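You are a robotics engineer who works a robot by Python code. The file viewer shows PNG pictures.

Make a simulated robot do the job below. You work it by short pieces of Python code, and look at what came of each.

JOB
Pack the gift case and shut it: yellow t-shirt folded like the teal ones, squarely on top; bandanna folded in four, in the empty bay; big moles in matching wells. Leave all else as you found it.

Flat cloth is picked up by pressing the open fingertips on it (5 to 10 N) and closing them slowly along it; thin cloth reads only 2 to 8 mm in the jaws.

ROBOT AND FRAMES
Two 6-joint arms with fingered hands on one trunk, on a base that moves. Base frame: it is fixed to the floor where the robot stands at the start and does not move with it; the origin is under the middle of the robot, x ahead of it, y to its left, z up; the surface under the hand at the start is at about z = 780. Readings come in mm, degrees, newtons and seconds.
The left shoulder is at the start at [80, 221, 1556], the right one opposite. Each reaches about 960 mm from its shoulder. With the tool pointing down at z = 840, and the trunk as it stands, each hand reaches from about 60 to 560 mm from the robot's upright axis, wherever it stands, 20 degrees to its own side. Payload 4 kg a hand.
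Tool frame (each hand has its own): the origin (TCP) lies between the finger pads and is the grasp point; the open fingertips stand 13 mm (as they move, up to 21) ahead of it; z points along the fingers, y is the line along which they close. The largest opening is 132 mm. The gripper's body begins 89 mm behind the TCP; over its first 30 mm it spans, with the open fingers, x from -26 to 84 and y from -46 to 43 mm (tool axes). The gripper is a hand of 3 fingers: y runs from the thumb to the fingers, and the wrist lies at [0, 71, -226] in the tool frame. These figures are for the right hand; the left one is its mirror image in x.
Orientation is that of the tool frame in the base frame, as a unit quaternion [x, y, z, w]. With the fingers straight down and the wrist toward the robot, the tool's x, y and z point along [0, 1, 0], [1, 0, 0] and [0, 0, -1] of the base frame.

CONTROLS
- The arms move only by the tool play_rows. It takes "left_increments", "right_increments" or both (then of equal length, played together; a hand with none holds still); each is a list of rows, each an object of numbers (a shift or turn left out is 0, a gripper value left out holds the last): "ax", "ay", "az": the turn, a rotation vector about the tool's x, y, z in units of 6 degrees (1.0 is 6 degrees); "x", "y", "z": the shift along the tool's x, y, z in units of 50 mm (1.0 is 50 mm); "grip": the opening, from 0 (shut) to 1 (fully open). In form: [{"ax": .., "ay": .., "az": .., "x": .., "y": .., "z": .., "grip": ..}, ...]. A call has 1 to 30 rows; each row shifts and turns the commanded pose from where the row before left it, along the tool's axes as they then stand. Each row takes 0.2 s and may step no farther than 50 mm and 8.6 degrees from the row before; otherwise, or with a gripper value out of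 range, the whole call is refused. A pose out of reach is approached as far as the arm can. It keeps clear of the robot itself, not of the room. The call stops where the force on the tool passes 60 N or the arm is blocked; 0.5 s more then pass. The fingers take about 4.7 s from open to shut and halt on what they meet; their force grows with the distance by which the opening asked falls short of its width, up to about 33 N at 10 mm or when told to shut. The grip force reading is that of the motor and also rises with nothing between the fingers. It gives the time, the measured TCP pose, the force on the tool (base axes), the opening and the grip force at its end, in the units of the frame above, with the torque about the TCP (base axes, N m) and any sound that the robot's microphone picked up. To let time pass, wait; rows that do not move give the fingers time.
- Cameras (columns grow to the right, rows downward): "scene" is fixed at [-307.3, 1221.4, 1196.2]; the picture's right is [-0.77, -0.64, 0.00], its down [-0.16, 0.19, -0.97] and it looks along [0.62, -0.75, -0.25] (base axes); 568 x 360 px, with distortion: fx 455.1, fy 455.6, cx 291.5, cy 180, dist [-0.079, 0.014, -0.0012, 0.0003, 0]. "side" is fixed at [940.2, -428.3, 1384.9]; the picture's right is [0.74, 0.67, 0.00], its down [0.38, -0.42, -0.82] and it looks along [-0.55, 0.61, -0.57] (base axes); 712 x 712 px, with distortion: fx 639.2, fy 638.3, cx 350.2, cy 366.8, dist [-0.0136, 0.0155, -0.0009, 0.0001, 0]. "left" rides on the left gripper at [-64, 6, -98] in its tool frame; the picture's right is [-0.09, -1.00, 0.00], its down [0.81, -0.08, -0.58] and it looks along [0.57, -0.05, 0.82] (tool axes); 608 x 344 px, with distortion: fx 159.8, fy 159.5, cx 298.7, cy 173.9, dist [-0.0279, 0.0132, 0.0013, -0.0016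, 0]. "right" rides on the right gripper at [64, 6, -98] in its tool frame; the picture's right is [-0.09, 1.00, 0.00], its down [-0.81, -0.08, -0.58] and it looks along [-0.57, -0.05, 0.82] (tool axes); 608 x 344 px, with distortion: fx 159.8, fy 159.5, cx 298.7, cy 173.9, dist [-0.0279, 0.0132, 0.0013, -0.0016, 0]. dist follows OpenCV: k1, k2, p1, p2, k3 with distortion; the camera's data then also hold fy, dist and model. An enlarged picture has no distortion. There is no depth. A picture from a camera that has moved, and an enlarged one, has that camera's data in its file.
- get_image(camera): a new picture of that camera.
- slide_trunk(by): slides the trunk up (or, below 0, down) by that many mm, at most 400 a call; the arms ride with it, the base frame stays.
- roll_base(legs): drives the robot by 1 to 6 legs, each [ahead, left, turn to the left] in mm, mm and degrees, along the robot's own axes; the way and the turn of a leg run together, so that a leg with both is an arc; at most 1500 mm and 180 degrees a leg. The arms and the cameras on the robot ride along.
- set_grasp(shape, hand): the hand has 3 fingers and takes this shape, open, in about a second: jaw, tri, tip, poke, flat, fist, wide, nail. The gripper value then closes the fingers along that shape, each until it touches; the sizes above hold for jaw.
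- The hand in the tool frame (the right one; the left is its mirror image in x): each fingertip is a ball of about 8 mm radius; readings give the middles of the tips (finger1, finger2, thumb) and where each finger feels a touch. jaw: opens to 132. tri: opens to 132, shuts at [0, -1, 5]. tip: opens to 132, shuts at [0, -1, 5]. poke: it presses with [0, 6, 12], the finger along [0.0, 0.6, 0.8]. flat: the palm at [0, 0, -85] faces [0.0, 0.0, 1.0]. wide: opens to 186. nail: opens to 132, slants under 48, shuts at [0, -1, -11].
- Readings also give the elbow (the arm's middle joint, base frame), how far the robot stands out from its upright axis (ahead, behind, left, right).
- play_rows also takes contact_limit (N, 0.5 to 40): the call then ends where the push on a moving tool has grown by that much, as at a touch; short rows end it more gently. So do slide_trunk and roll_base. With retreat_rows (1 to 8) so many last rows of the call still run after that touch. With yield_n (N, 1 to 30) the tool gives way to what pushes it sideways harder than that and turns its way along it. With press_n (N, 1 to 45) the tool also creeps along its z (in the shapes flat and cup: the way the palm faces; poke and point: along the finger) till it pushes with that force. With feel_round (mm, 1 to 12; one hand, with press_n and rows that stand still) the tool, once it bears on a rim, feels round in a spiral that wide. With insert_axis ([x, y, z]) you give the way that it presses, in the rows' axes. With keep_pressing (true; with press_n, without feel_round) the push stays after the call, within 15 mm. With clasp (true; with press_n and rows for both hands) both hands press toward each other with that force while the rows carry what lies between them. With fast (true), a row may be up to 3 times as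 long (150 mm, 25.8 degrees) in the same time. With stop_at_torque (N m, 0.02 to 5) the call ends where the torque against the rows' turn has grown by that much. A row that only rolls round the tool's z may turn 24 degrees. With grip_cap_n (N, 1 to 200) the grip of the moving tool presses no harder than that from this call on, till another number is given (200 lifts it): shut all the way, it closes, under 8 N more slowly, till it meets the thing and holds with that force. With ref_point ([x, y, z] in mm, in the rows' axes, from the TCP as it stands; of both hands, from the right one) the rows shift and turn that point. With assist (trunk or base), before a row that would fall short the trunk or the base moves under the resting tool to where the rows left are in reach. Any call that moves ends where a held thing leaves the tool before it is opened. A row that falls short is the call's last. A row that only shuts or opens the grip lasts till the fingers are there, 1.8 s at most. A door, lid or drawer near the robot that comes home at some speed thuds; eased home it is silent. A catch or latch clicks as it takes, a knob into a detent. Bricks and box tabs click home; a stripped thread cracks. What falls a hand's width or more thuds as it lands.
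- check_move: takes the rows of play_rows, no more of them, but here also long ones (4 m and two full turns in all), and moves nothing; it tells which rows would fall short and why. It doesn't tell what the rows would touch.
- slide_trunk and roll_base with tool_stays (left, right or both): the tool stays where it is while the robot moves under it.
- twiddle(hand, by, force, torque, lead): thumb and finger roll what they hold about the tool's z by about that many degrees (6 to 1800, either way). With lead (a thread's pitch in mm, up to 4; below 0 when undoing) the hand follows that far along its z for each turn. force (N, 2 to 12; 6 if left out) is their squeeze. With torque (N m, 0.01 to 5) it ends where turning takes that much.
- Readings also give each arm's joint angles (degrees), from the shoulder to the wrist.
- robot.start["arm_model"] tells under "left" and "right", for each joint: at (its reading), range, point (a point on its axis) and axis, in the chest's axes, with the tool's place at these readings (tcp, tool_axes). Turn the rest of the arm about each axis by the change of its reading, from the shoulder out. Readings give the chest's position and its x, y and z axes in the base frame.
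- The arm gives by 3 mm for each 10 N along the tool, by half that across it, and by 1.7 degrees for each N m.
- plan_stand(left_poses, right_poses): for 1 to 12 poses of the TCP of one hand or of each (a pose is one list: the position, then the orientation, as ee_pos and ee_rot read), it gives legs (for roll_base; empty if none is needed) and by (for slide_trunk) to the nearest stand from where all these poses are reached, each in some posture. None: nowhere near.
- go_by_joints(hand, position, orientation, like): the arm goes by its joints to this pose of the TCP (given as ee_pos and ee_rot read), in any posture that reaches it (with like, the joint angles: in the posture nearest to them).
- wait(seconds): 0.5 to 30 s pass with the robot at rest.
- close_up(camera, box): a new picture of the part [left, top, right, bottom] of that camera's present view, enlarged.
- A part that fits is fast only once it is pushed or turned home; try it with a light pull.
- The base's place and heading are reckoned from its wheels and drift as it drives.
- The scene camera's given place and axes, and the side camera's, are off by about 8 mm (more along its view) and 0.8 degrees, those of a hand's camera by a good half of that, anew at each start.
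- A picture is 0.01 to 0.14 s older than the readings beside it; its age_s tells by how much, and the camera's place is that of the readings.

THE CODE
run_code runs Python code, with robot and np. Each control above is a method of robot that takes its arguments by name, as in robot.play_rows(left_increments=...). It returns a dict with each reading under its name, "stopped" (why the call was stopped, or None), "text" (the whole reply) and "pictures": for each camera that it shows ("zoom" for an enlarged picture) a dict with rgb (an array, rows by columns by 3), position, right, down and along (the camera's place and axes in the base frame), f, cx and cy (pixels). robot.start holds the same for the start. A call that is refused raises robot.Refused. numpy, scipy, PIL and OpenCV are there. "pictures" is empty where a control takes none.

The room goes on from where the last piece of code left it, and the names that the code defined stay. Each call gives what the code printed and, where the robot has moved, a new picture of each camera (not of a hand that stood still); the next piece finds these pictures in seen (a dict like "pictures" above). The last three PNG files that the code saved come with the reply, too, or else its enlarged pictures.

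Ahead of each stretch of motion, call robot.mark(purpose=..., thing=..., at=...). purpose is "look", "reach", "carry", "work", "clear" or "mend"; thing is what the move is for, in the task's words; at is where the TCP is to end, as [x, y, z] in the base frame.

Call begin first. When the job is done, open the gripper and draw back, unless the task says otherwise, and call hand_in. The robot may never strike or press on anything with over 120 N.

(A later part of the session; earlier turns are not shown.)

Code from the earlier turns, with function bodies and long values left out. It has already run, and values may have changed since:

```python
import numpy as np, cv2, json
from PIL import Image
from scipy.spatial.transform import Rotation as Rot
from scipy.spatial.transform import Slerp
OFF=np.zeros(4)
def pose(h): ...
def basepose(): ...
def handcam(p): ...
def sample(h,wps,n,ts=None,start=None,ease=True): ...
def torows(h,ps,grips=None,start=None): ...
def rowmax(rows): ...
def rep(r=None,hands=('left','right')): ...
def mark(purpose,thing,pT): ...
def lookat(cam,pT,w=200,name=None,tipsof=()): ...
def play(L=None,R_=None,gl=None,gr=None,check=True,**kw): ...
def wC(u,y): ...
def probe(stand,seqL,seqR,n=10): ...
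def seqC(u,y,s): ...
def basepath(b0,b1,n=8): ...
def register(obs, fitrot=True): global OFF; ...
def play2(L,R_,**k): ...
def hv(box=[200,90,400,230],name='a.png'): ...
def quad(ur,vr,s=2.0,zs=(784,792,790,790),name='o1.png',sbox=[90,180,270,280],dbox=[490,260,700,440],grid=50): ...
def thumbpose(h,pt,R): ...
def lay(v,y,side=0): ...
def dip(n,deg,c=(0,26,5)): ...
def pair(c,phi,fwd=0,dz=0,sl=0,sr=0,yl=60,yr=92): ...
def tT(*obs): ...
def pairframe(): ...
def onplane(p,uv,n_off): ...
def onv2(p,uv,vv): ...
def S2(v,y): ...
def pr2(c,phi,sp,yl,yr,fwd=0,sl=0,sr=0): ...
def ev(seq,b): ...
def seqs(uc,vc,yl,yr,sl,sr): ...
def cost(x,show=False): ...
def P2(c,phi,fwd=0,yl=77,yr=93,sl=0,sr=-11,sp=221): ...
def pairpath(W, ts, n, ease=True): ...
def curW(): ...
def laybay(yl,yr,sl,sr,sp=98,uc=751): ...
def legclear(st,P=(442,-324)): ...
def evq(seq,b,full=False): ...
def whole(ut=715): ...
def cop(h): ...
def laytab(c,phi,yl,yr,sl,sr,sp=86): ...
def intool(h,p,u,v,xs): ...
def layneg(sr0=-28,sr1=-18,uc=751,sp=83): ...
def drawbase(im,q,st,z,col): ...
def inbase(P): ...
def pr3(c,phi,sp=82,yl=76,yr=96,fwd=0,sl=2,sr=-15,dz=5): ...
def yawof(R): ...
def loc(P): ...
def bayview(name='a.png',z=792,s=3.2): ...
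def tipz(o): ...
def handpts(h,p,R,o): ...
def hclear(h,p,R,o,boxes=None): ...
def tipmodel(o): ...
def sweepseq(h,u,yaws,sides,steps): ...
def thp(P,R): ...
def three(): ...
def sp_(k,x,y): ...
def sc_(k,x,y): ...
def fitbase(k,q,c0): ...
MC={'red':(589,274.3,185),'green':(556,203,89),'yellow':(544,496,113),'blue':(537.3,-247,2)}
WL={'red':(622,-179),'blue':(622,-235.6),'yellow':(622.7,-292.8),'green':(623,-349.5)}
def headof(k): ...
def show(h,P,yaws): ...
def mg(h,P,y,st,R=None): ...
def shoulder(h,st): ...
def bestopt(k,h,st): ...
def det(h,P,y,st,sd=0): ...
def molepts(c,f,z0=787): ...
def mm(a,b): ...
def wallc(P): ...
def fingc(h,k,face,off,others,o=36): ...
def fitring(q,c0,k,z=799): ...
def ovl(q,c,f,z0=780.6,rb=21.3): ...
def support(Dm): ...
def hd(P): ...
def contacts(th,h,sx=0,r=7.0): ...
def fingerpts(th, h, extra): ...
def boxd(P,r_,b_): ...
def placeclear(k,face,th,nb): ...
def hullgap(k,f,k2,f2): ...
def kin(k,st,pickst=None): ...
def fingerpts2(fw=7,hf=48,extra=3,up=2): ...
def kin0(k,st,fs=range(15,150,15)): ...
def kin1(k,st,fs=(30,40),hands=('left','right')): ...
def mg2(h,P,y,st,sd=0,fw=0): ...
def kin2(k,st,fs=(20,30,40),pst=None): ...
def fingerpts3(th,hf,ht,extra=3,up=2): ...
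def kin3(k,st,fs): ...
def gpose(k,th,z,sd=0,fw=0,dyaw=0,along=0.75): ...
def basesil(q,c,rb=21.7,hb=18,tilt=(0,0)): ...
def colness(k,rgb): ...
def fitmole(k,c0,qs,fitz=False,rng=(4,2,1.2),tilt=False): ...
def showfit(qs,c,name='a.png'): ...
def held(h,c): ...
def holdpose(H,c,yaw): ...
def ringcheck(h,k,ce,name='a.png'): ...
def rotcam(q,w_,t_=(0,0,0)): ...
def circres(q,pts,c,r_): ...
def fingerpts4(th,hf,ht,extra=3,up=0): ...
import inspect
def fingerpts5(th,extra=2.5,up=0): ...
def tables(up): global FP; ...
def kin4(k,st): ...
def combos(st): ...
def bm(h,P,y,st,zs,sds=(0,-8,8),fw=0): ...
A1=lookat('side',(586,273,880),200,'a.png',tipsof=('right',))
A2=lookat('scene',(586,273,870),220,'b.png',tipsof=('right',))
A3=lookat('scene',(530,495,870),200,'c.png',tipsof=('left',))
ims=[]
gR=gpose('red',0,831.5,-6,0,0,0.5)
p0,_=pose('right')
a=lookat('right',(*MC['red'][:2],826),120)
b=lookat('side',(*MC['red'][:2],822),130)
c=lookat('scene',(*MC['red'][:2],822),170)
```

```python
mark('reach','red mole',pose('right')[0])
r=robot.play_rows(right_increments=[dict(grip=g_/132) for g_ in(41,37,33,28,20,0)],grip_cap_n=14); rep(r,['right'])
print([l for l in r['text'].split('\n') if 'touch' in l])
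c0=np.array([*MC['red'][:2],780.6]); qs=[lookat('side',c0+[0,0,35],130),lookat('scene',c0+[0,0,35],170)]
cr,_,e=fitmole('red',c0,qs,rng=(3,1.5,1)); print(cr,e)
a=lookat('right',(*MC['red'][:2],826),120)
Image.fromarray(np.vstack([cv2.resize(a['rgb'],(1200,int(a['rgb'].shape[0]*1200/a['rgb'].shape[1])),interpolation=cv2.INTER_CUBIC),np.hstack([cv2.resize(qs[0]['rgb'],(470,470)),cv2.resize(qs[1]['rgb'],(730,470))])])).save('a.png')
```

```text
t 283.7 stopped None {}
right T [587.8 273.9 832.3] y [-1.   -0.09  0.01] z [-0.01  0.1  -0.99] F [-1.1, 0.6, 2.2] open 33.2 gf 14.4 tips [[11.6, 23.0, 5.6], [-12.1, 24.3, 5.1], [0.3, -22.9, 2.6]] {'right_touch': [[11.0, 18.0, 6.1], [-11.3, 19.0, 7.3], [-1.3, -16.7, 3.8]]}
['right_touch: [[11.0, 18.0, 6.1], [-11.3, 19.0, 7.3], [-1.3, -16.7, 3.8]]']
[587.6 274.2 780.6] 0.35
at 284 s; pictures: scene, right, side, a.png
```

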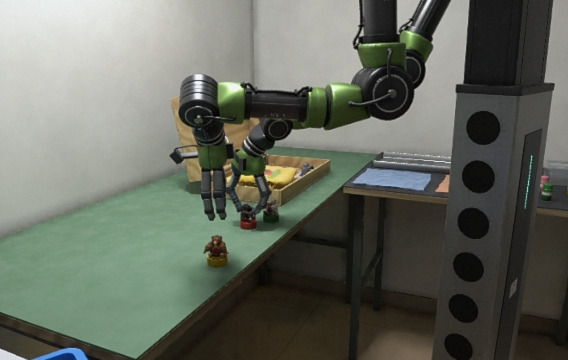

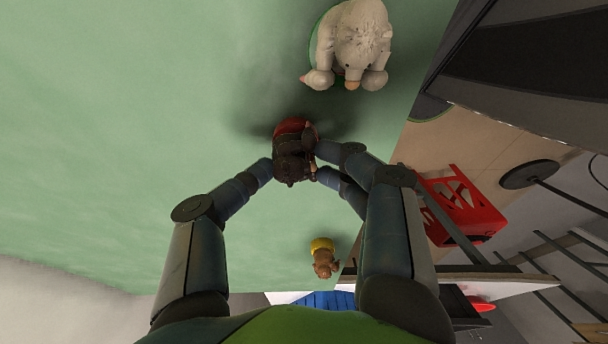

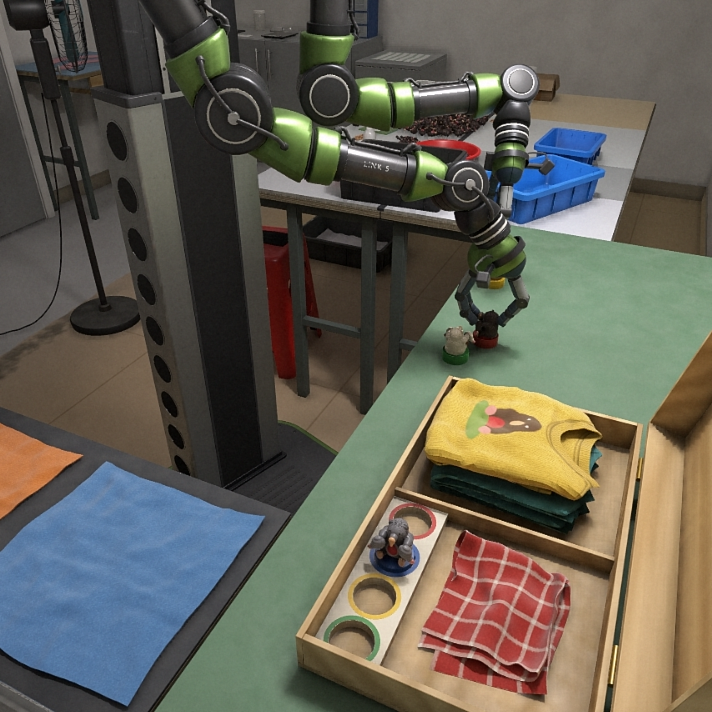

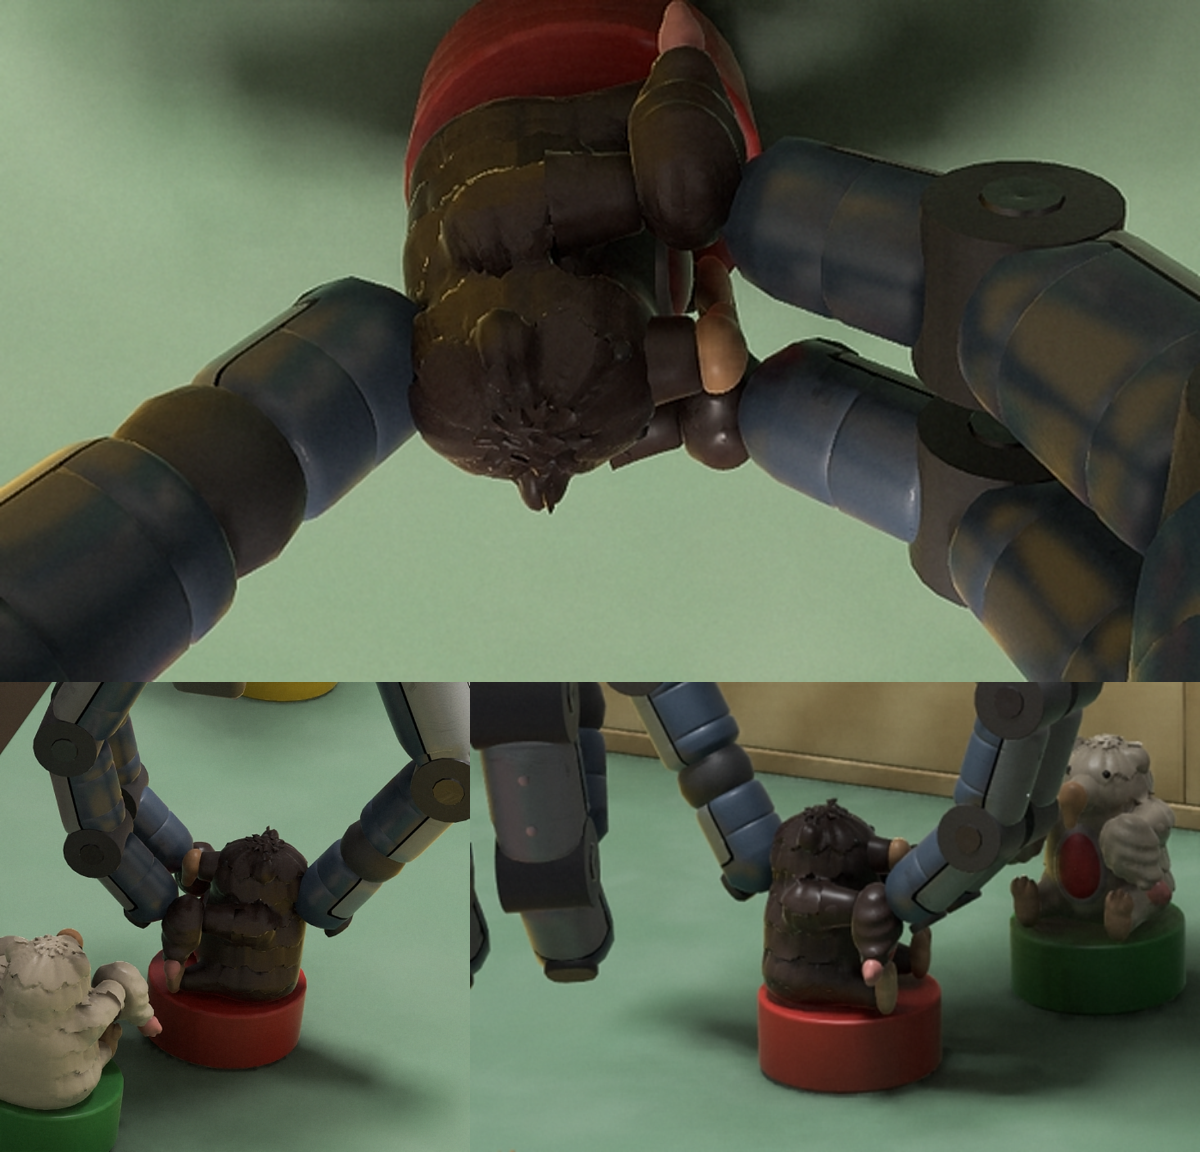

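```python
Hr=held('right',cr); p0,R0r=pose('right')
mark('carry','red mole',holdpose(Hr,(*WL['red'],787),55)[0])
r=play(None,[(p0+[0,0,z],R0r) for z in(3,9,18,30,42,50)])
ce=pose('right')[0]+pose('right')[1]@Hr[0]; qs=[lookat('side',ce+[0,0,25],130),lookat('scene',ce+[0,0,25],170)]
print(np.round(ce,1),fitmole('red',ce,qs,fitz=True,tilt=True,rng=(3,1.5,1)))
a=lookat('right',ce+[0,0,45],120)
Image.fromarray(np.vstack([cv2.resize(a['rgb'],(1200,int(a['rgb'].shape[0]*1200/a['rgb'].shape[1])),interpolation=cv2.INTER_CUBIC),np.hstack([cv2.resize(qs[0]['rgb'],(470,470)),cv2.resize(qs[1]['rgb'],(730,470))])])).save('a.png')
```

```text
t 285.4 stopped None {}
right T [587.1 273.8 881.5] y [-1.   -0.09  0.  ] z [-0.01  0.1  -1.  ] F [-0.7, -0.1, -1.8] open 33.2 gf 14.1 tips [[11.6, 23.0, 5.6], [-12.1, 24.3, 5.1], [0.3, -22.9, 2.6]] {'right_touch': [[10.8, 18.0, 6.9], [-10.7, 19.4, 6.5], [-0.5, -17.3, 4.2]]}
["right joints allow a turn about the tool's z of: [110.0, -20.0]"]
[587.  274.  829.8] (array([588. , 273.3, 830.1]), array([-0.1, -1. ]), 0.1)
at 285 s; pictures: scene, right, side, a.png
```

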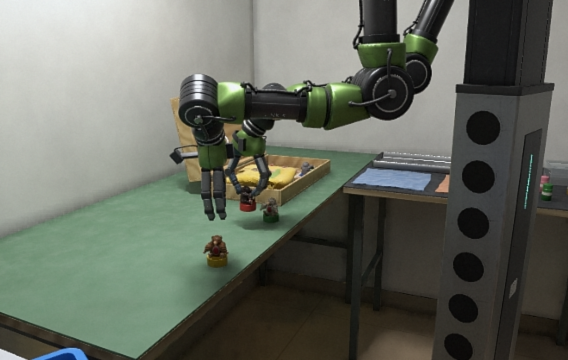

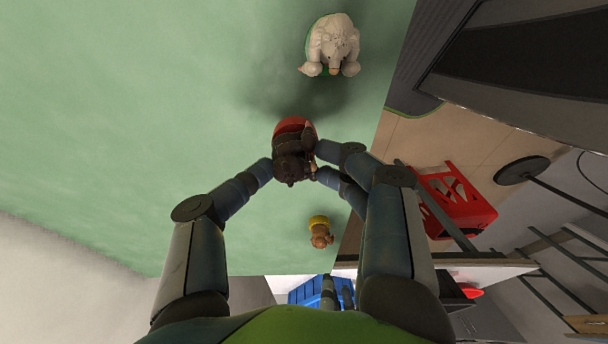

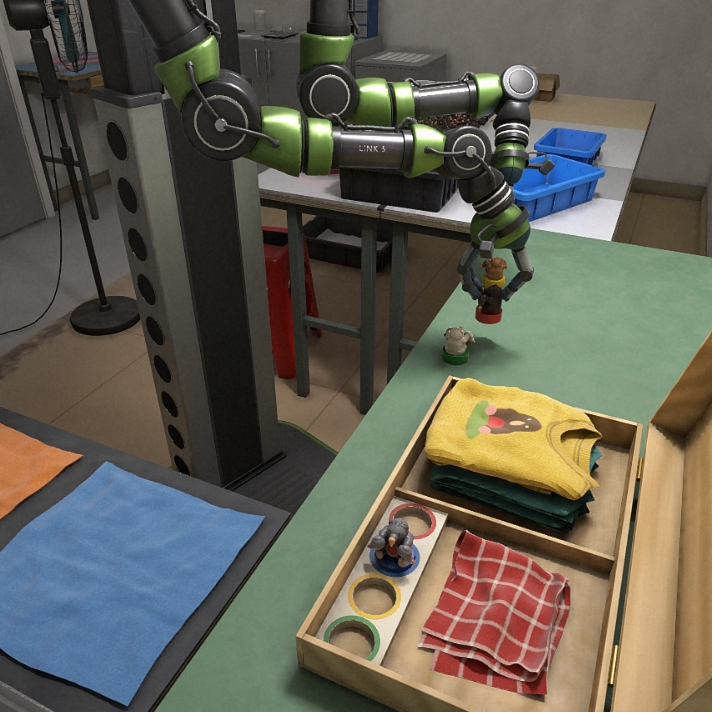

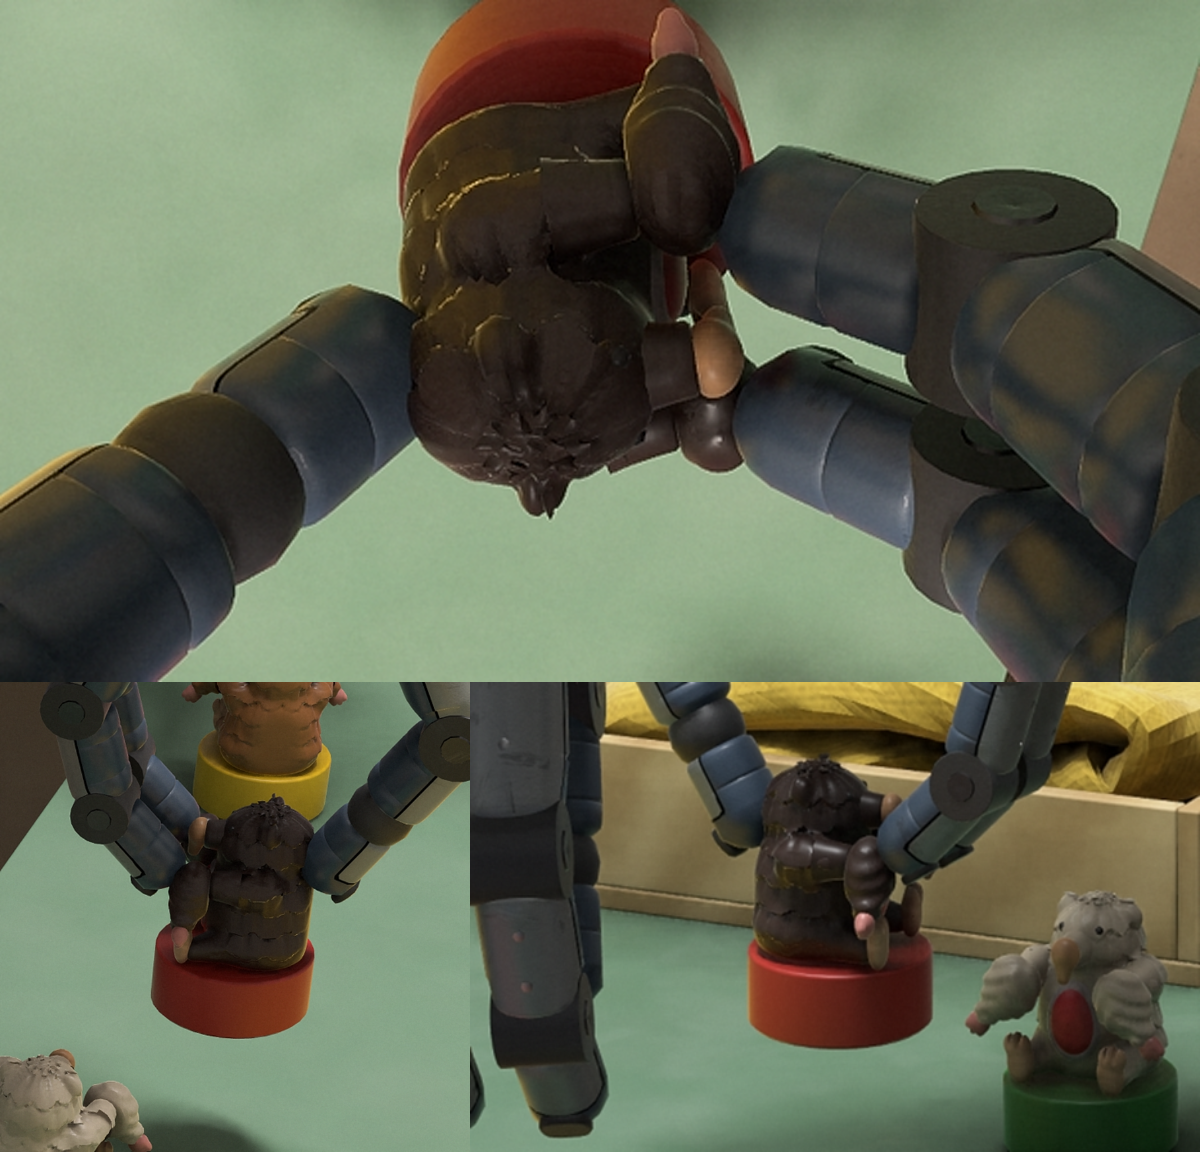

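```python
Hr=held('right',(588.0,273.3,830.1))
W=[((596,245,862),172),((612,60,868),118),((621,-130,864),68),((622,-177,842),55),((622,-179,806),55)]
Rp=sample('right',[holdpose(Hr,c_,y_) for c_,y_ in W],28,ts=[0.14,0.42,0.68,0.82,1])
print(rowmax(torows('right',Rp)),evq([(pose('left'),x) for x in Rp],basepose(),True))
print([np.round(p+R@Hr[0]).astype(int).tolist() for p,R in Rp])
print([hclear('right',p,R,34) for p,R in Rp[-6:]])
```

```text
(np.float64(35.5), np.float64(8.2)) [(12, 32, 135), (12, 34, 141), (12, 36, 146), (12, 38, 152), (12, 39, 158), (12, 39, 166), (12, 38, 176), (12, 38, 185), (12, 37, 197), (12, 36, 210), (12, 36, 223), (12, 34, 229), (12, 31, 235), (12, 29, 242), (12, 26, 250), (12, 24, 259), (12, 22, 269), (12, 19, 279), (12, 18, 287), (12, 19, 296), (12, 19, 303), (12, 19, 308), (12, 20, 309), (12, 21, 311), (12, 22, 312), (12, 22, 313), (12, 20, 315), (12, 18, 316)]
[[589, 271, 837], [591, 267, 845], [593, 261, 853], [594, 253, 859], [596, 244, 862], [598, 231, 864], [600, 211, 865], [603, 187, 866], [605, 158, 867], [608, 127, 867], [610, 95, 868], [612, 64, 868], [614, 33, 868], [615, -2, 868], [617, -37, 867], [619, -71, 866], [620, -101, 865], [621, -125, 864], [621, -143, 862], [622, -160, 856], [622, -172, 848], [622, -177, 842], [622, -178, 835], [622, -178, 829], [622, -179, 823], [622, -179, 817], [622, -179, 811], [622, -179, 806]]
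[(37.2, 'shirt'), (33.9, 'shirt'), (31.1, 'shirt'), (27.9, 'shirt'), (23.6, 'front'), (19.5, 'front')]
at 285 s; pictures: none, as the robot has not moved
```

```python
r=play(None,Rp)
ce=pose('right')[0]+pose('right')[1]@Hr[0]; qs=[lookat('side',ce+[0,0,15],130)]
cm=fitmole('red',ce,qs,rng=(4,2,1.2)); print(np.round(ce,1),cm); showfit(qs,cm[0],'b.png')
qh=ringcheck('right','red',ce,'a.png')
```

```text
t 291.7 stopped None {}
right T [ 623.  -179.1  855.5] y [0.57 0.82 0.01] z [ 0.08 -0.05 -1.  ] F [0.0, 0.5, -0.7] open 33.2 gf 13.7 tips [[11.6, 23.0, 5.6], [-12.1, 24.3, 5.1], [0.3, -22.9, 2.6]] {'right_touch': [[11.0, 17.6, 6.0], [-10.7, 18.9, 6.9], [0.2, -17.5, 3.4]]}
["right joints allow a turn about the tool's z of: [240.0, -100.0]"]
[ 622.1 -179.2  804.1] (array([ 620.2, -178.1,  804.1]), array([ 0., -0.]), 0.21)
at 292 s; pictures: scene, right, side, b.png, a.png
```

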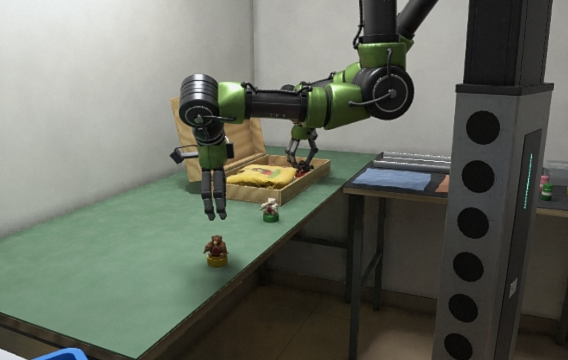

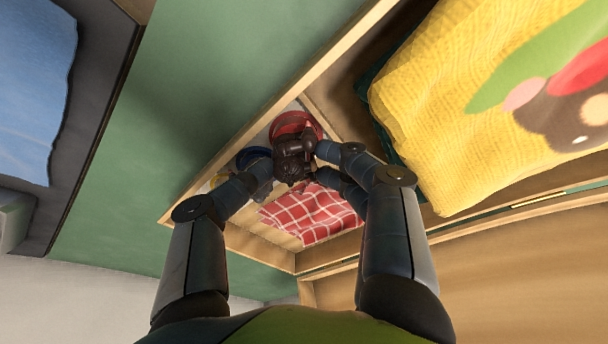

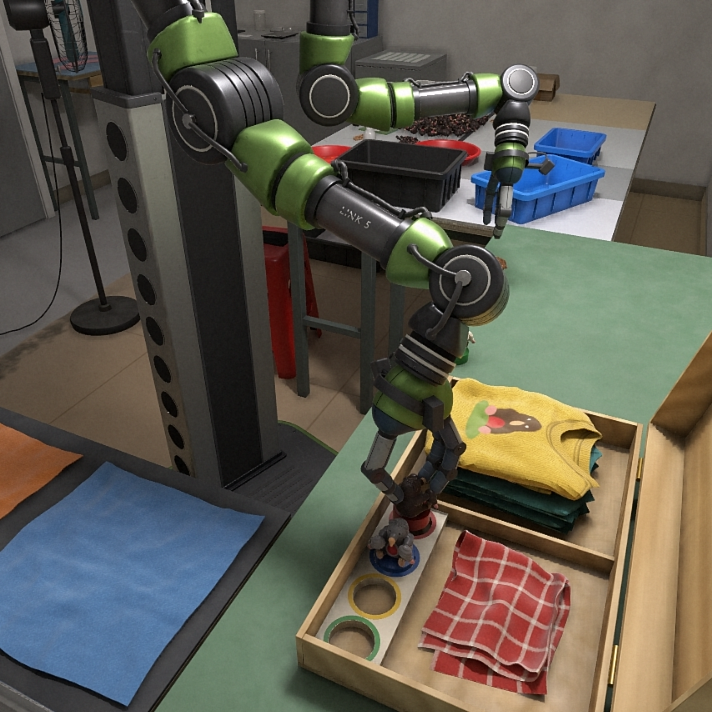

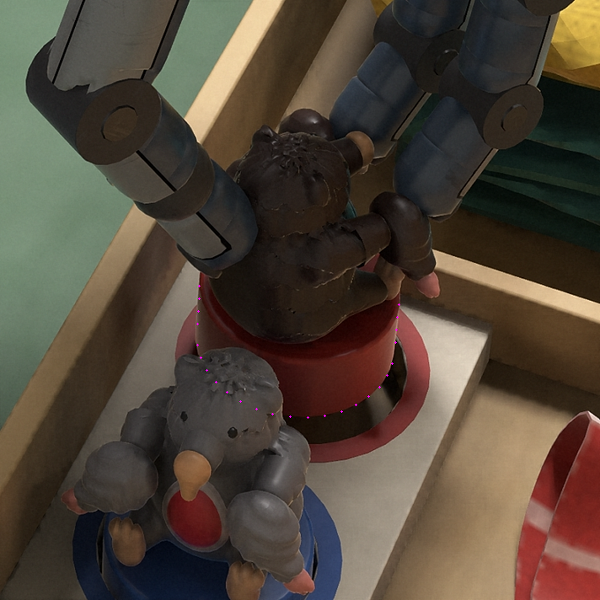

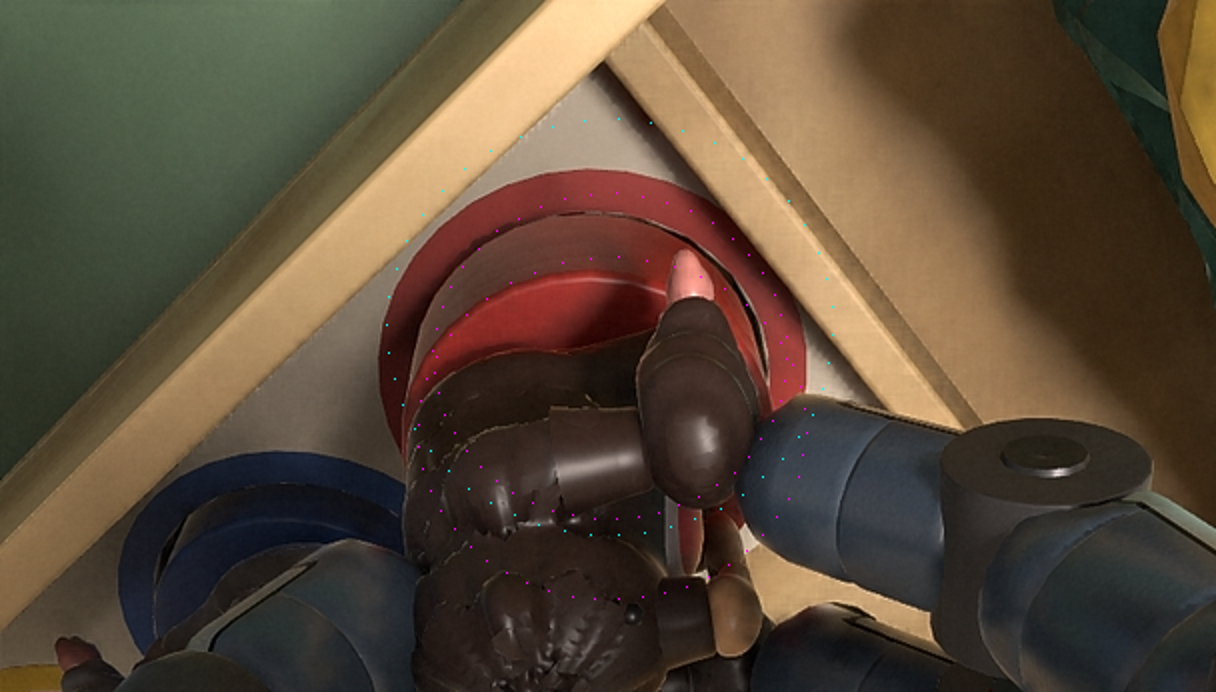

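```python
p0,R0r=pose('right'); d_=np.array([2.1,-1.3,0])
mark('carry','red mole',p0+d_+[0,0,-17])
r=play(None,[(p0+d_*0.7+[0,0,-0.5],R0r),(p0+d_+[0,0,-2],R0r)]+[(p0+d_+[0,0,-z],R0r) for z in(4,6.5,9,11.5,14,16,17.5,19)],contact_limit=3)
print(np.round(pose('right')[0]-p0,1))
q=lookat('side',(622,-190,820),140,'b.png'); q=lookat('right',(622,-179,805),150); Image.fromarray(q['rgb']).resize((1216,690),Image.BICUBIC).save('a.png')
```

```text
t 294.2 stopped stopped in row 10 (right hand): the force on the tool changed by as much as was asked; the commanded pose now lies on the row's line, as far along as the tool got {}
right T [ 626.1 -180.6  839.5] y [0.57 0.82 0.01] z [ 0.08 -0.05 -1.  ] F [-0.1, 0.7, 0.8] open 33.2 gf 14.3 tips [[11.6, 23.0, 5.6], [-12.2, 24.4, 5.0], [0.3, -22.9, 2.6]] {'right_touch': [[11.6, 17.6, 5.4], [-10.8, 19.0, 7.6], [-0.5, -17.3, 4.0]]}
["right joints allow a turn about the tool's z of: [20.0, -100.0]", "stopped in row 10 (right hand): the force on the tool changed by as much as was asked; the commanded pose now lies on the row's line, as far along as the tool got"]
[  3.1  -1.5 -16. ]
at 294 s; pictures: scene, right, side, b.png, a.png
```

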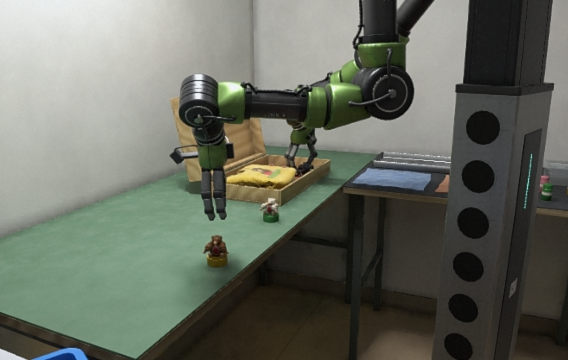

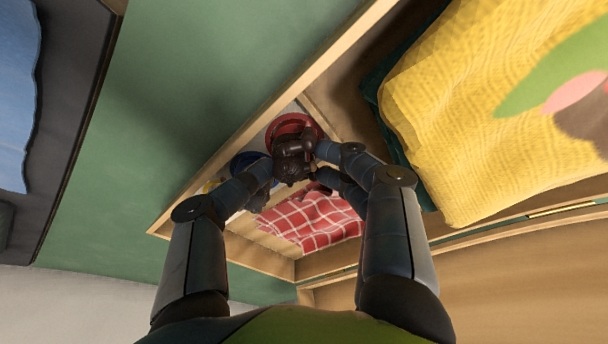

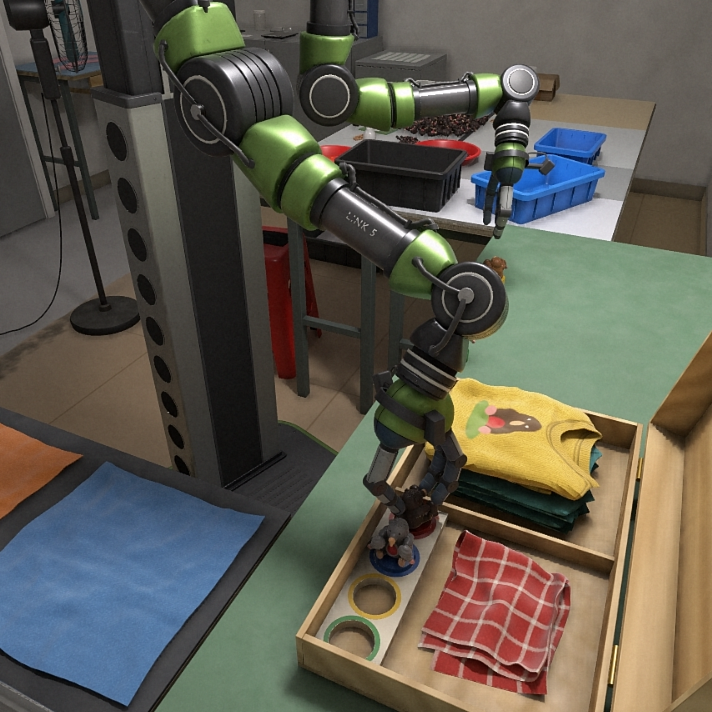

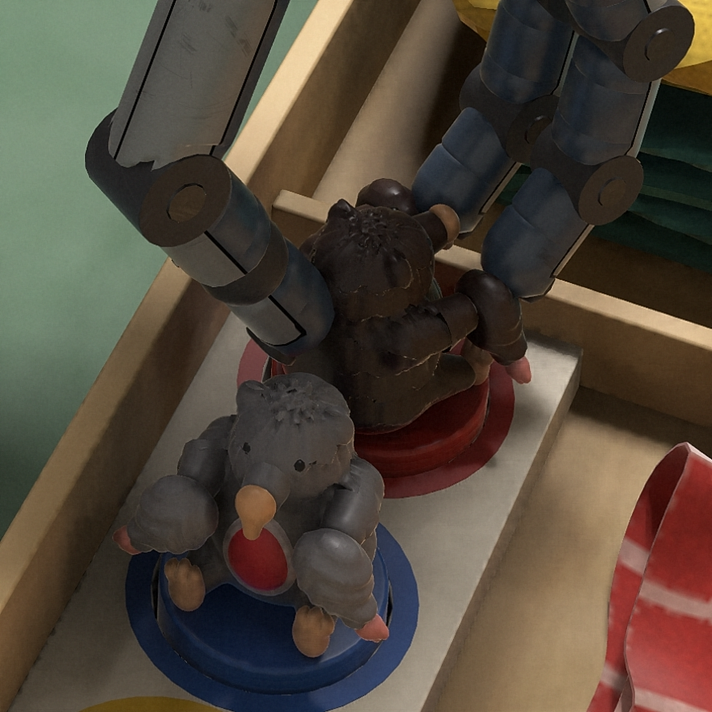

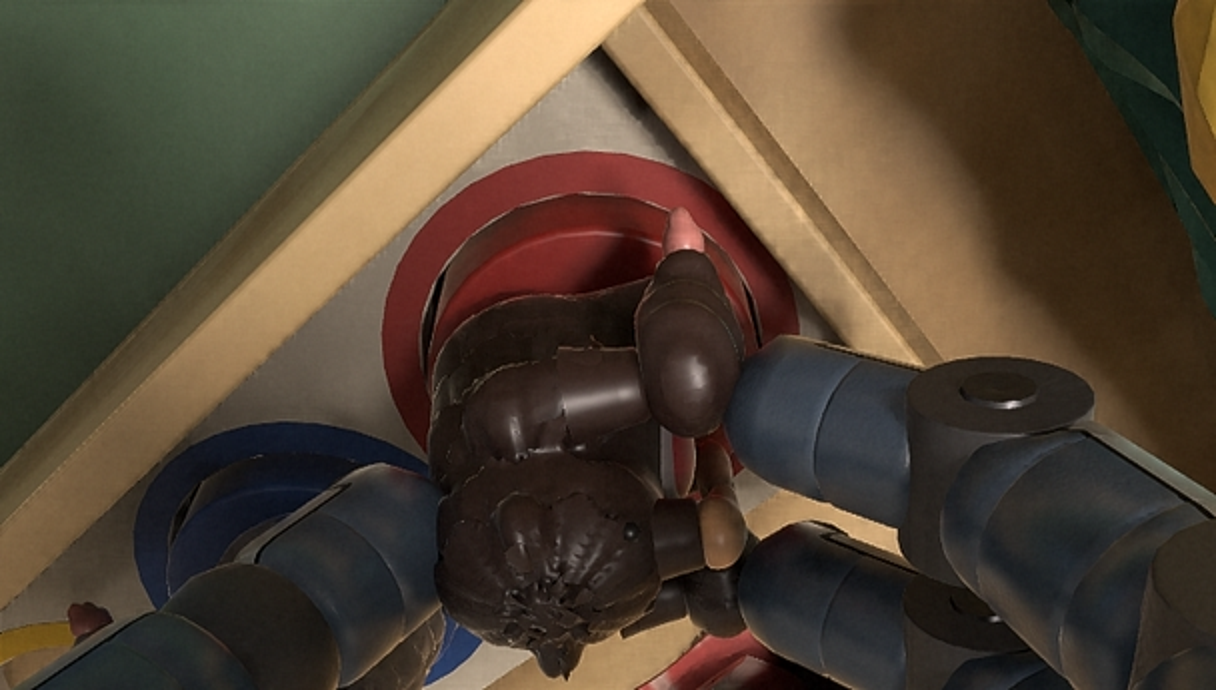

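```python
pR,RR=pose('right'); pL,RL=pose('left')
gR=gpose('green',0,831.5,-6,0,0,0.5); gL=gpose('yellow',0,831.5,4,0,0,0.5)
mid=lambda Ra,Rb,s:Slerp([0,1],Rot.from_matrix([Ra,Rb]))(s).as_matrix()
Rp=[(pR,RR)]*2+sample('right',[(pR+[0,0,16],RR),(pR+[0,6,42],RR),((600,0,896),mid(RR,gR[1],0.55)),((560,185,890),gR[1]),(gR[0]+[0,0,36],gR[1])],24,ts=[0.13,0.25,0.56,0.85,1])
Lp=[(pL,RL)]*14+sample('left',[(gL[0]+[0,0,36],gL[1])],12)
print(evq(list(zip(Lp,Rp)),basepose(),True)); print(rowmax(torows('right',Rp)),rowmax(torows('left',Lp)))
print([hclear('right',p,R,44) for p,R in Rp[::2]])
mark('clear','red mole',pR+[0,6,42])
gr=[38,41,41,41,41,41,42,43,44,45,46,47]+[47]*14
mark('reach','green mole',gR[0]+[0,0,36])
```

```text
[(12, 9, 325), (12, 9, 325), (12, 10, 325), (12, 12, 324), (12, 14, 322), (12, 16, 320), (12, 20, 317), (12, 22, 313), (12, 21, 310), (12, 21, 302), (12, 20, 290), (12, 18, 276), (12, 17, 263), (12, 15, 250), (13, 14, 240), (13, 13, 230), (13, 12, 219), (13, 11, 208), (13, 11, 192), (14, 11, 175), (14, 11, 163), (14, 12, 157), (14, 12, 153), (15, 13, 150), (15, 14, 148), (15, 15, 148)]
(np.float64(38.1), np.float64(3.0)) (np.float64(4.2), np.float64(0.0))
[(11.0, 'front'), (11.5, 'front'), (14.9, 'front'), (24.2, 'shirt'), (28.4, 'shirt'), (23.2, 'shirt'), (28.0, 'shirt'), (30.0, 'shirt'), (31.6, 'shirt'), (47.1, 'shirt'), (79.4, 'front'), (89.5, 'lwall'), (90.7, 'front')]
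at 294 s; pictures: none, as the robot has not moved
```

```python
mark('clear','red mole',pR+[0,3,44])
r=play(None,[(pR,RR)]*2+[(pR+[0,y_,z_],RR) for y_,z_ in((0,5),(0,14),(1,28),(3,44))],gr=[38,41,41,41,41,41])
Rp=sample('right',[((600,0,897),mid(RR,gR[1],0.5)),((560,185,890),gR[1]),(gR[0]+[0,0,36],gR[1])],18,ts=[0.42,0.8,1])
Lp=[(pL,RL)]*6+sample('left',[(gL[0]+[0,0,36],gL[1])],12)
print(min(hclear('right',p,R,44)[0] for p,R in Rp))
mark('reach','green and yellow moles',gR[0]+[0,0,36])
r=play(Lp,Rp,gl=47,gr=[43,45]+[47]*16)
A1=lookat('side',(556,203,840),170,tipsof=('right',)); A2=lookat('scene',(556,203,840),220,tipsof=('right',)); A3=lookat('side',(544,496,840),170,tipsof=('left',)); A4=lookat('scene',(544,496,840),220,tipsof=('left',))
rs=lambda im,H:cv2.resize(im,(int(im.shape[1]*H/im.shape[0]),H),interpolation=cv2.INTER_CUBIC)
Image.fromarray(np.vstack([np.hstack([cv2.resize(A1['im'],(520,520)),cv2.resize(A2['im'],(820,520))]),np.hstack([cv2.resize(A3['im'],(520,520)),cv2.resize(A4['im'],(820,520))])])).save('a.png')
a=lookat('right',(556,203,835),130,tipsof=('right',)); b=lookat('left',(544,496,835),130,tipsof=('left',))
a['rgb']=a['im'];b['rgb']=b['im']
Image.fromarray(np.vstack([cv2.resize(ovl(a,MC['green'][:2],89),(1100,622),interpolation=cv2.INTER_CUBIC),cv2.resize(ovl(b,MC['yellow'][:2],113),(1100,622),interpolation=cv2.INTER_CUBIC)])).save('b.png')
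```

```text
t 296.6 stopped None {}
right T [ 624.9 -177.   883.7] y [0.57 0.82 0.01] z [ 0.08 -0.05 -1.  ] F [0.0, 0.1, -0.2] open 39.5 gf 0.0 tips [[12.2, 27.7, 4.4], [-11.9, 27.8, 5.7], [-0.1, -29.1, 4.2]] {}
["right joints allow a turn about the tool's z of: [240.0, -100.0]"]
22.3
t 300.8 stopped None {}
left T [544.7 496.8 867.3] y [-0.39  0.92 -0.  ] z [-0.06 -0.03 -1.  ] F [-0.3, -0.4, 0.5] open 47.6 gf 0.0 tips [[-12.8, 31.8, 6.3], [11.6, 32.2, 4.3], [-0.3, -32.8, 4.3]] {}
right T [557.  204.7 866.8] y [0.02 1.   0.  ] z [ 0.11 -0.   -0.99] F [-0.9, 0.0, -0.5] open 45.8 gf 0.0 tips [[11.7, 30.9, 5.6], [-11.9, 32.3, 5.9], [0.3, -33.4, 4.2]] {}
["left joints allow a turn about the tool's z of: [30.0, -80.0]", "right joints allow a turn about the tool's z of: [230.0, -110.0]"]
at 301 s; pictures: scene, right, left, side, a.png, b.png
```

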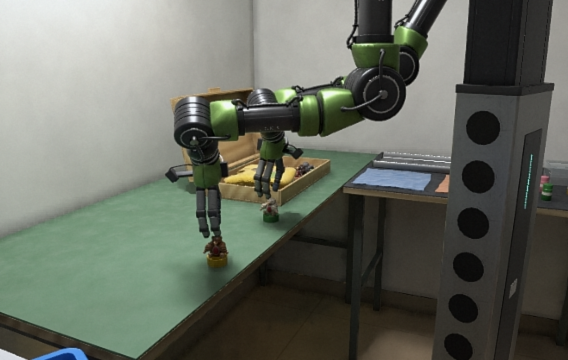

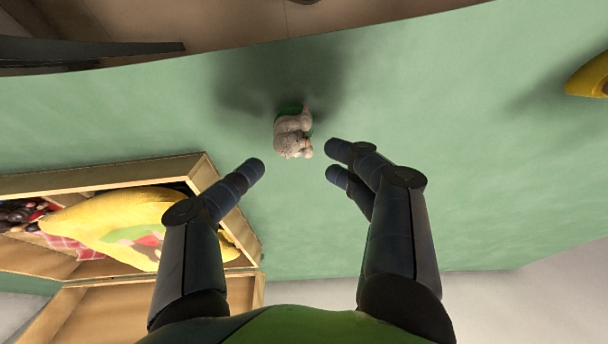

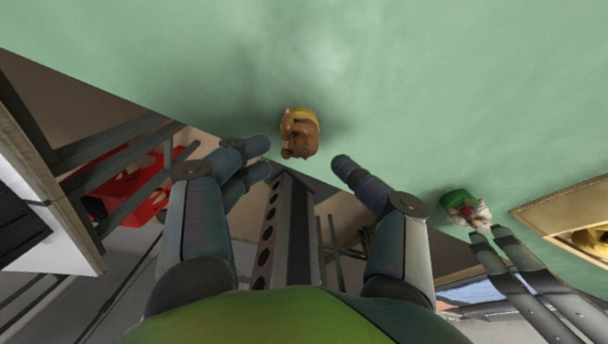

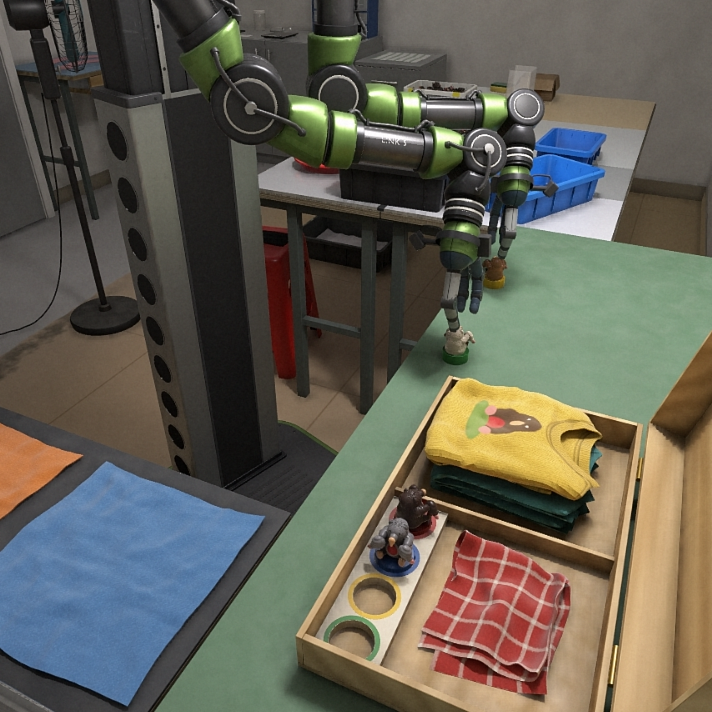

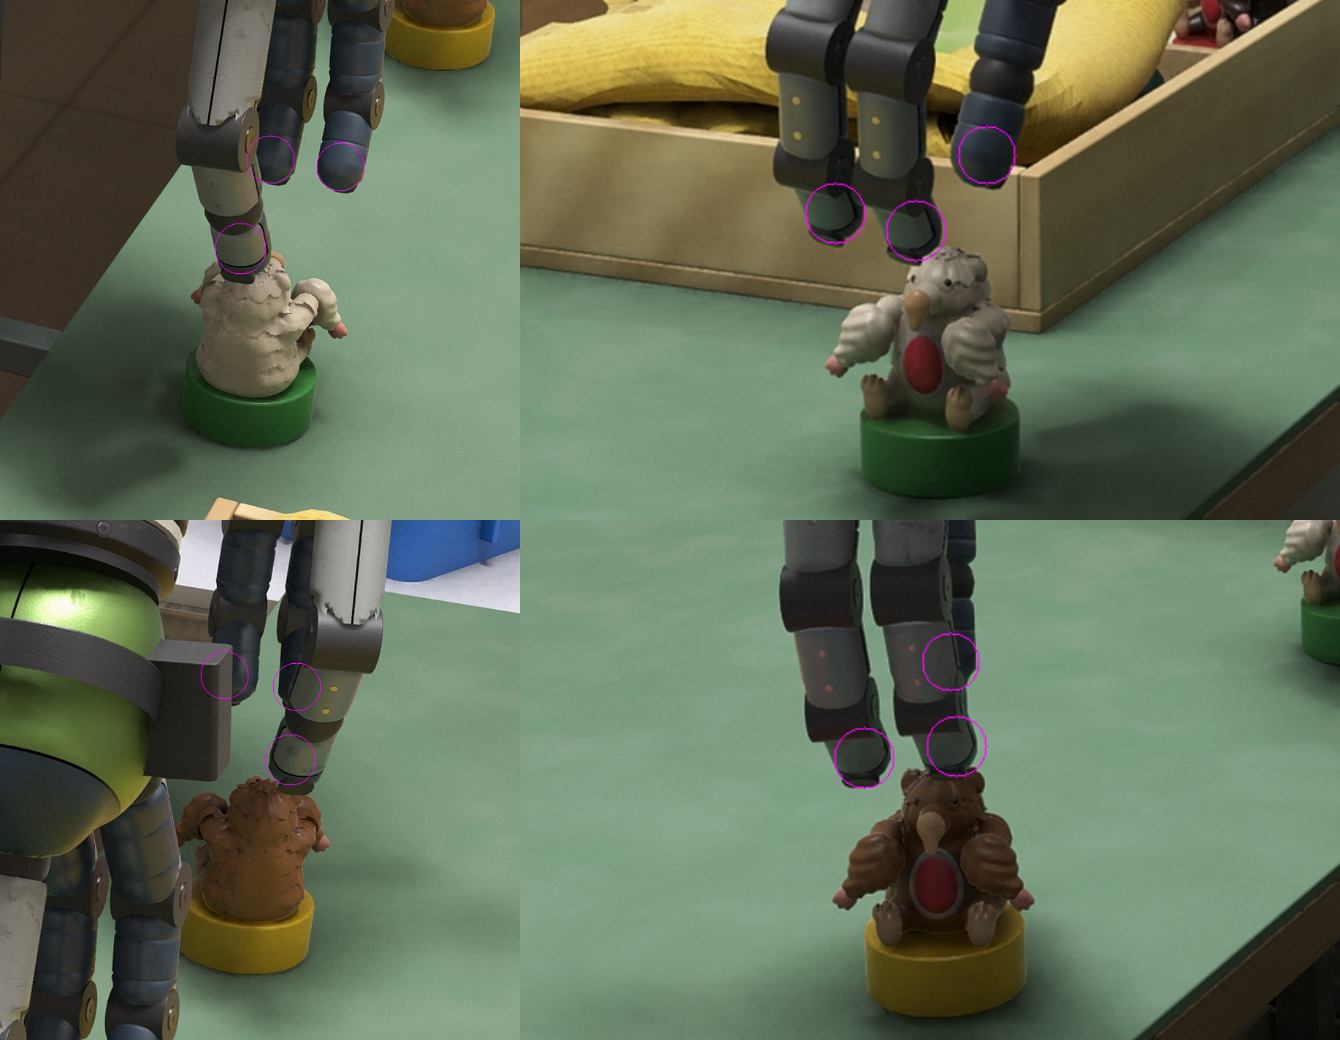

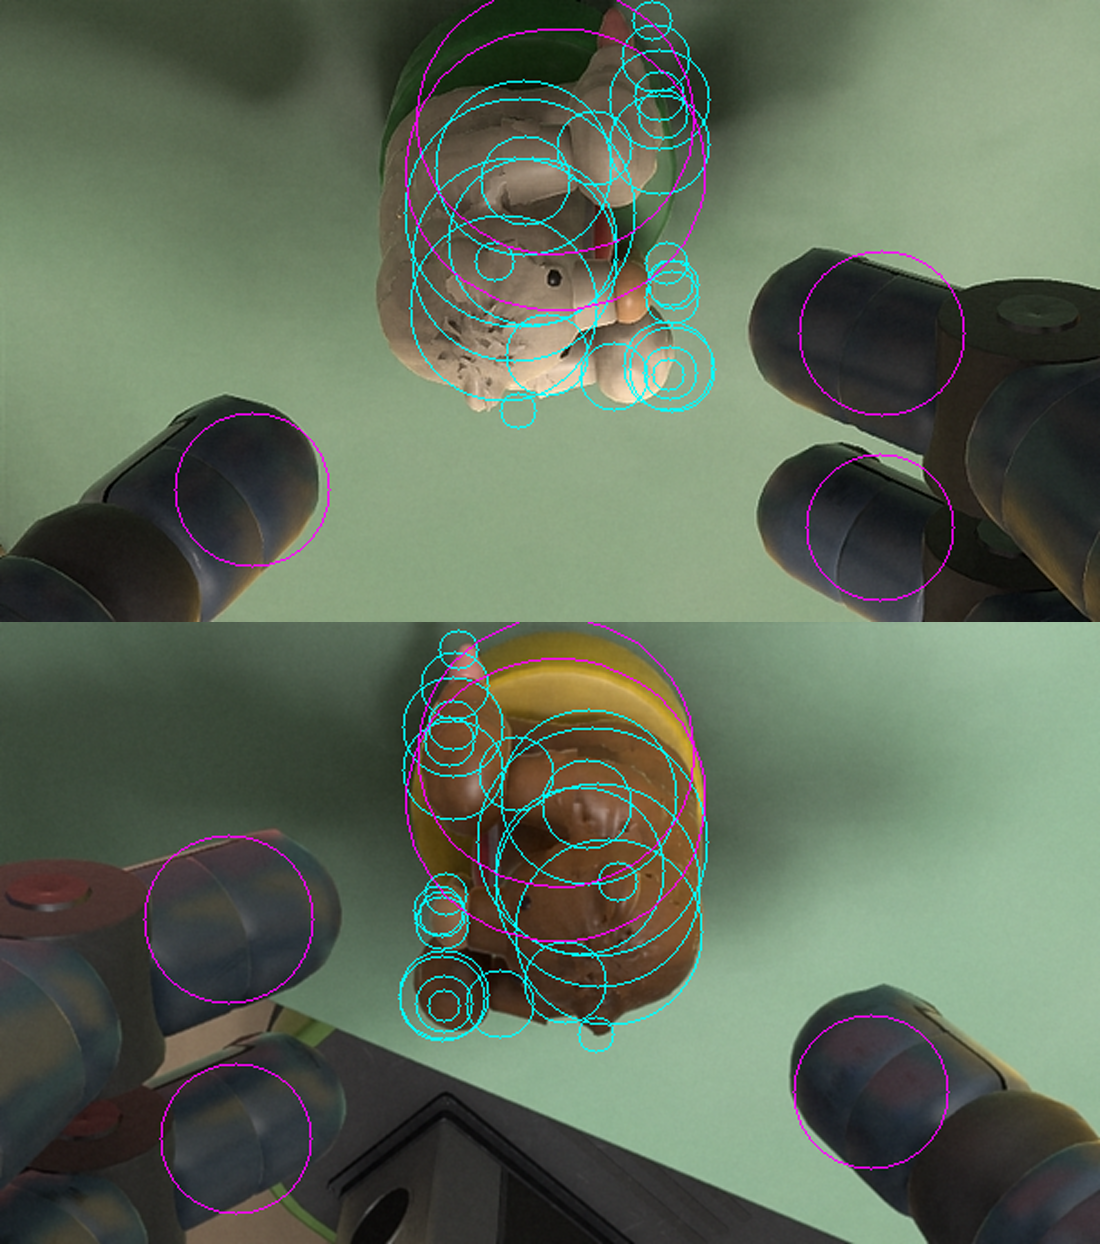

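```python
tR=(gR[0]+[0,-1.3,-0.5],gR[1]); tL=(gL[0]+[-1.5,0,-0.3],gL[1])
mark('reach','green and yellow moles',tR[0])
r=play(sample('left',[(tL[0]+[0,0,22],tL[1]),tL],7,ts=[0.4,1]),sample('right',[(tR[0]+[0,0,22],tR[1]),tR],7,ts=[0.4,1]),contact_limit=4)
a=lookat('right',(556,203,826),120); b=lookat('left',(544,496,826),120)
Image.fromarray(np.vstack([cv2.resize(a['rgb'],(1100,622),interpolation=cv2.INTER_CUBIC),cv2.resize(b['rgb'],(1100,622),interpolation=cv2.INTER_CUBIC)])).save('b.png')
q=lookat('scene',(912,-152,1096),300); Image.fromarray(q['rgb']).resize((1136,720),Image.BICUBIC).save('a.png'); QL1=q
```

```text
t 302.8 stopped None {}
left T [542.5 497.  831.4] y [-0.39  0.92 -0.  ] z [-0.06 -0.03 -1.  ] F [0.2, 0.0, 0.7] open 47.6 gf 0.0 tips [[-12.8, 31.8, 6.3], [11.6, 32.2, 4.3], [-0.3, -32.8, 4.3]] {}
right T [555.5 203.2 831.6] y [ 0.02  1.   -0.  ] z [ 0.11 -0.   -0.99] F [-0.2, 0.6, 0.6] open 45.8 gf 0.1 tips [[11.7, 30.9, 5.6], [-11.9, 32.3, 5.9], [0.3, -33.4, 4.2]] {}
["left joints allow a turn about the tool's z of: [40.0, -80.0]", "right joints allow a turn about the tool's z of: [230.0, -110.0]"]
at 303 s; pictures: scene, right, left, side, b.png, a.png
```

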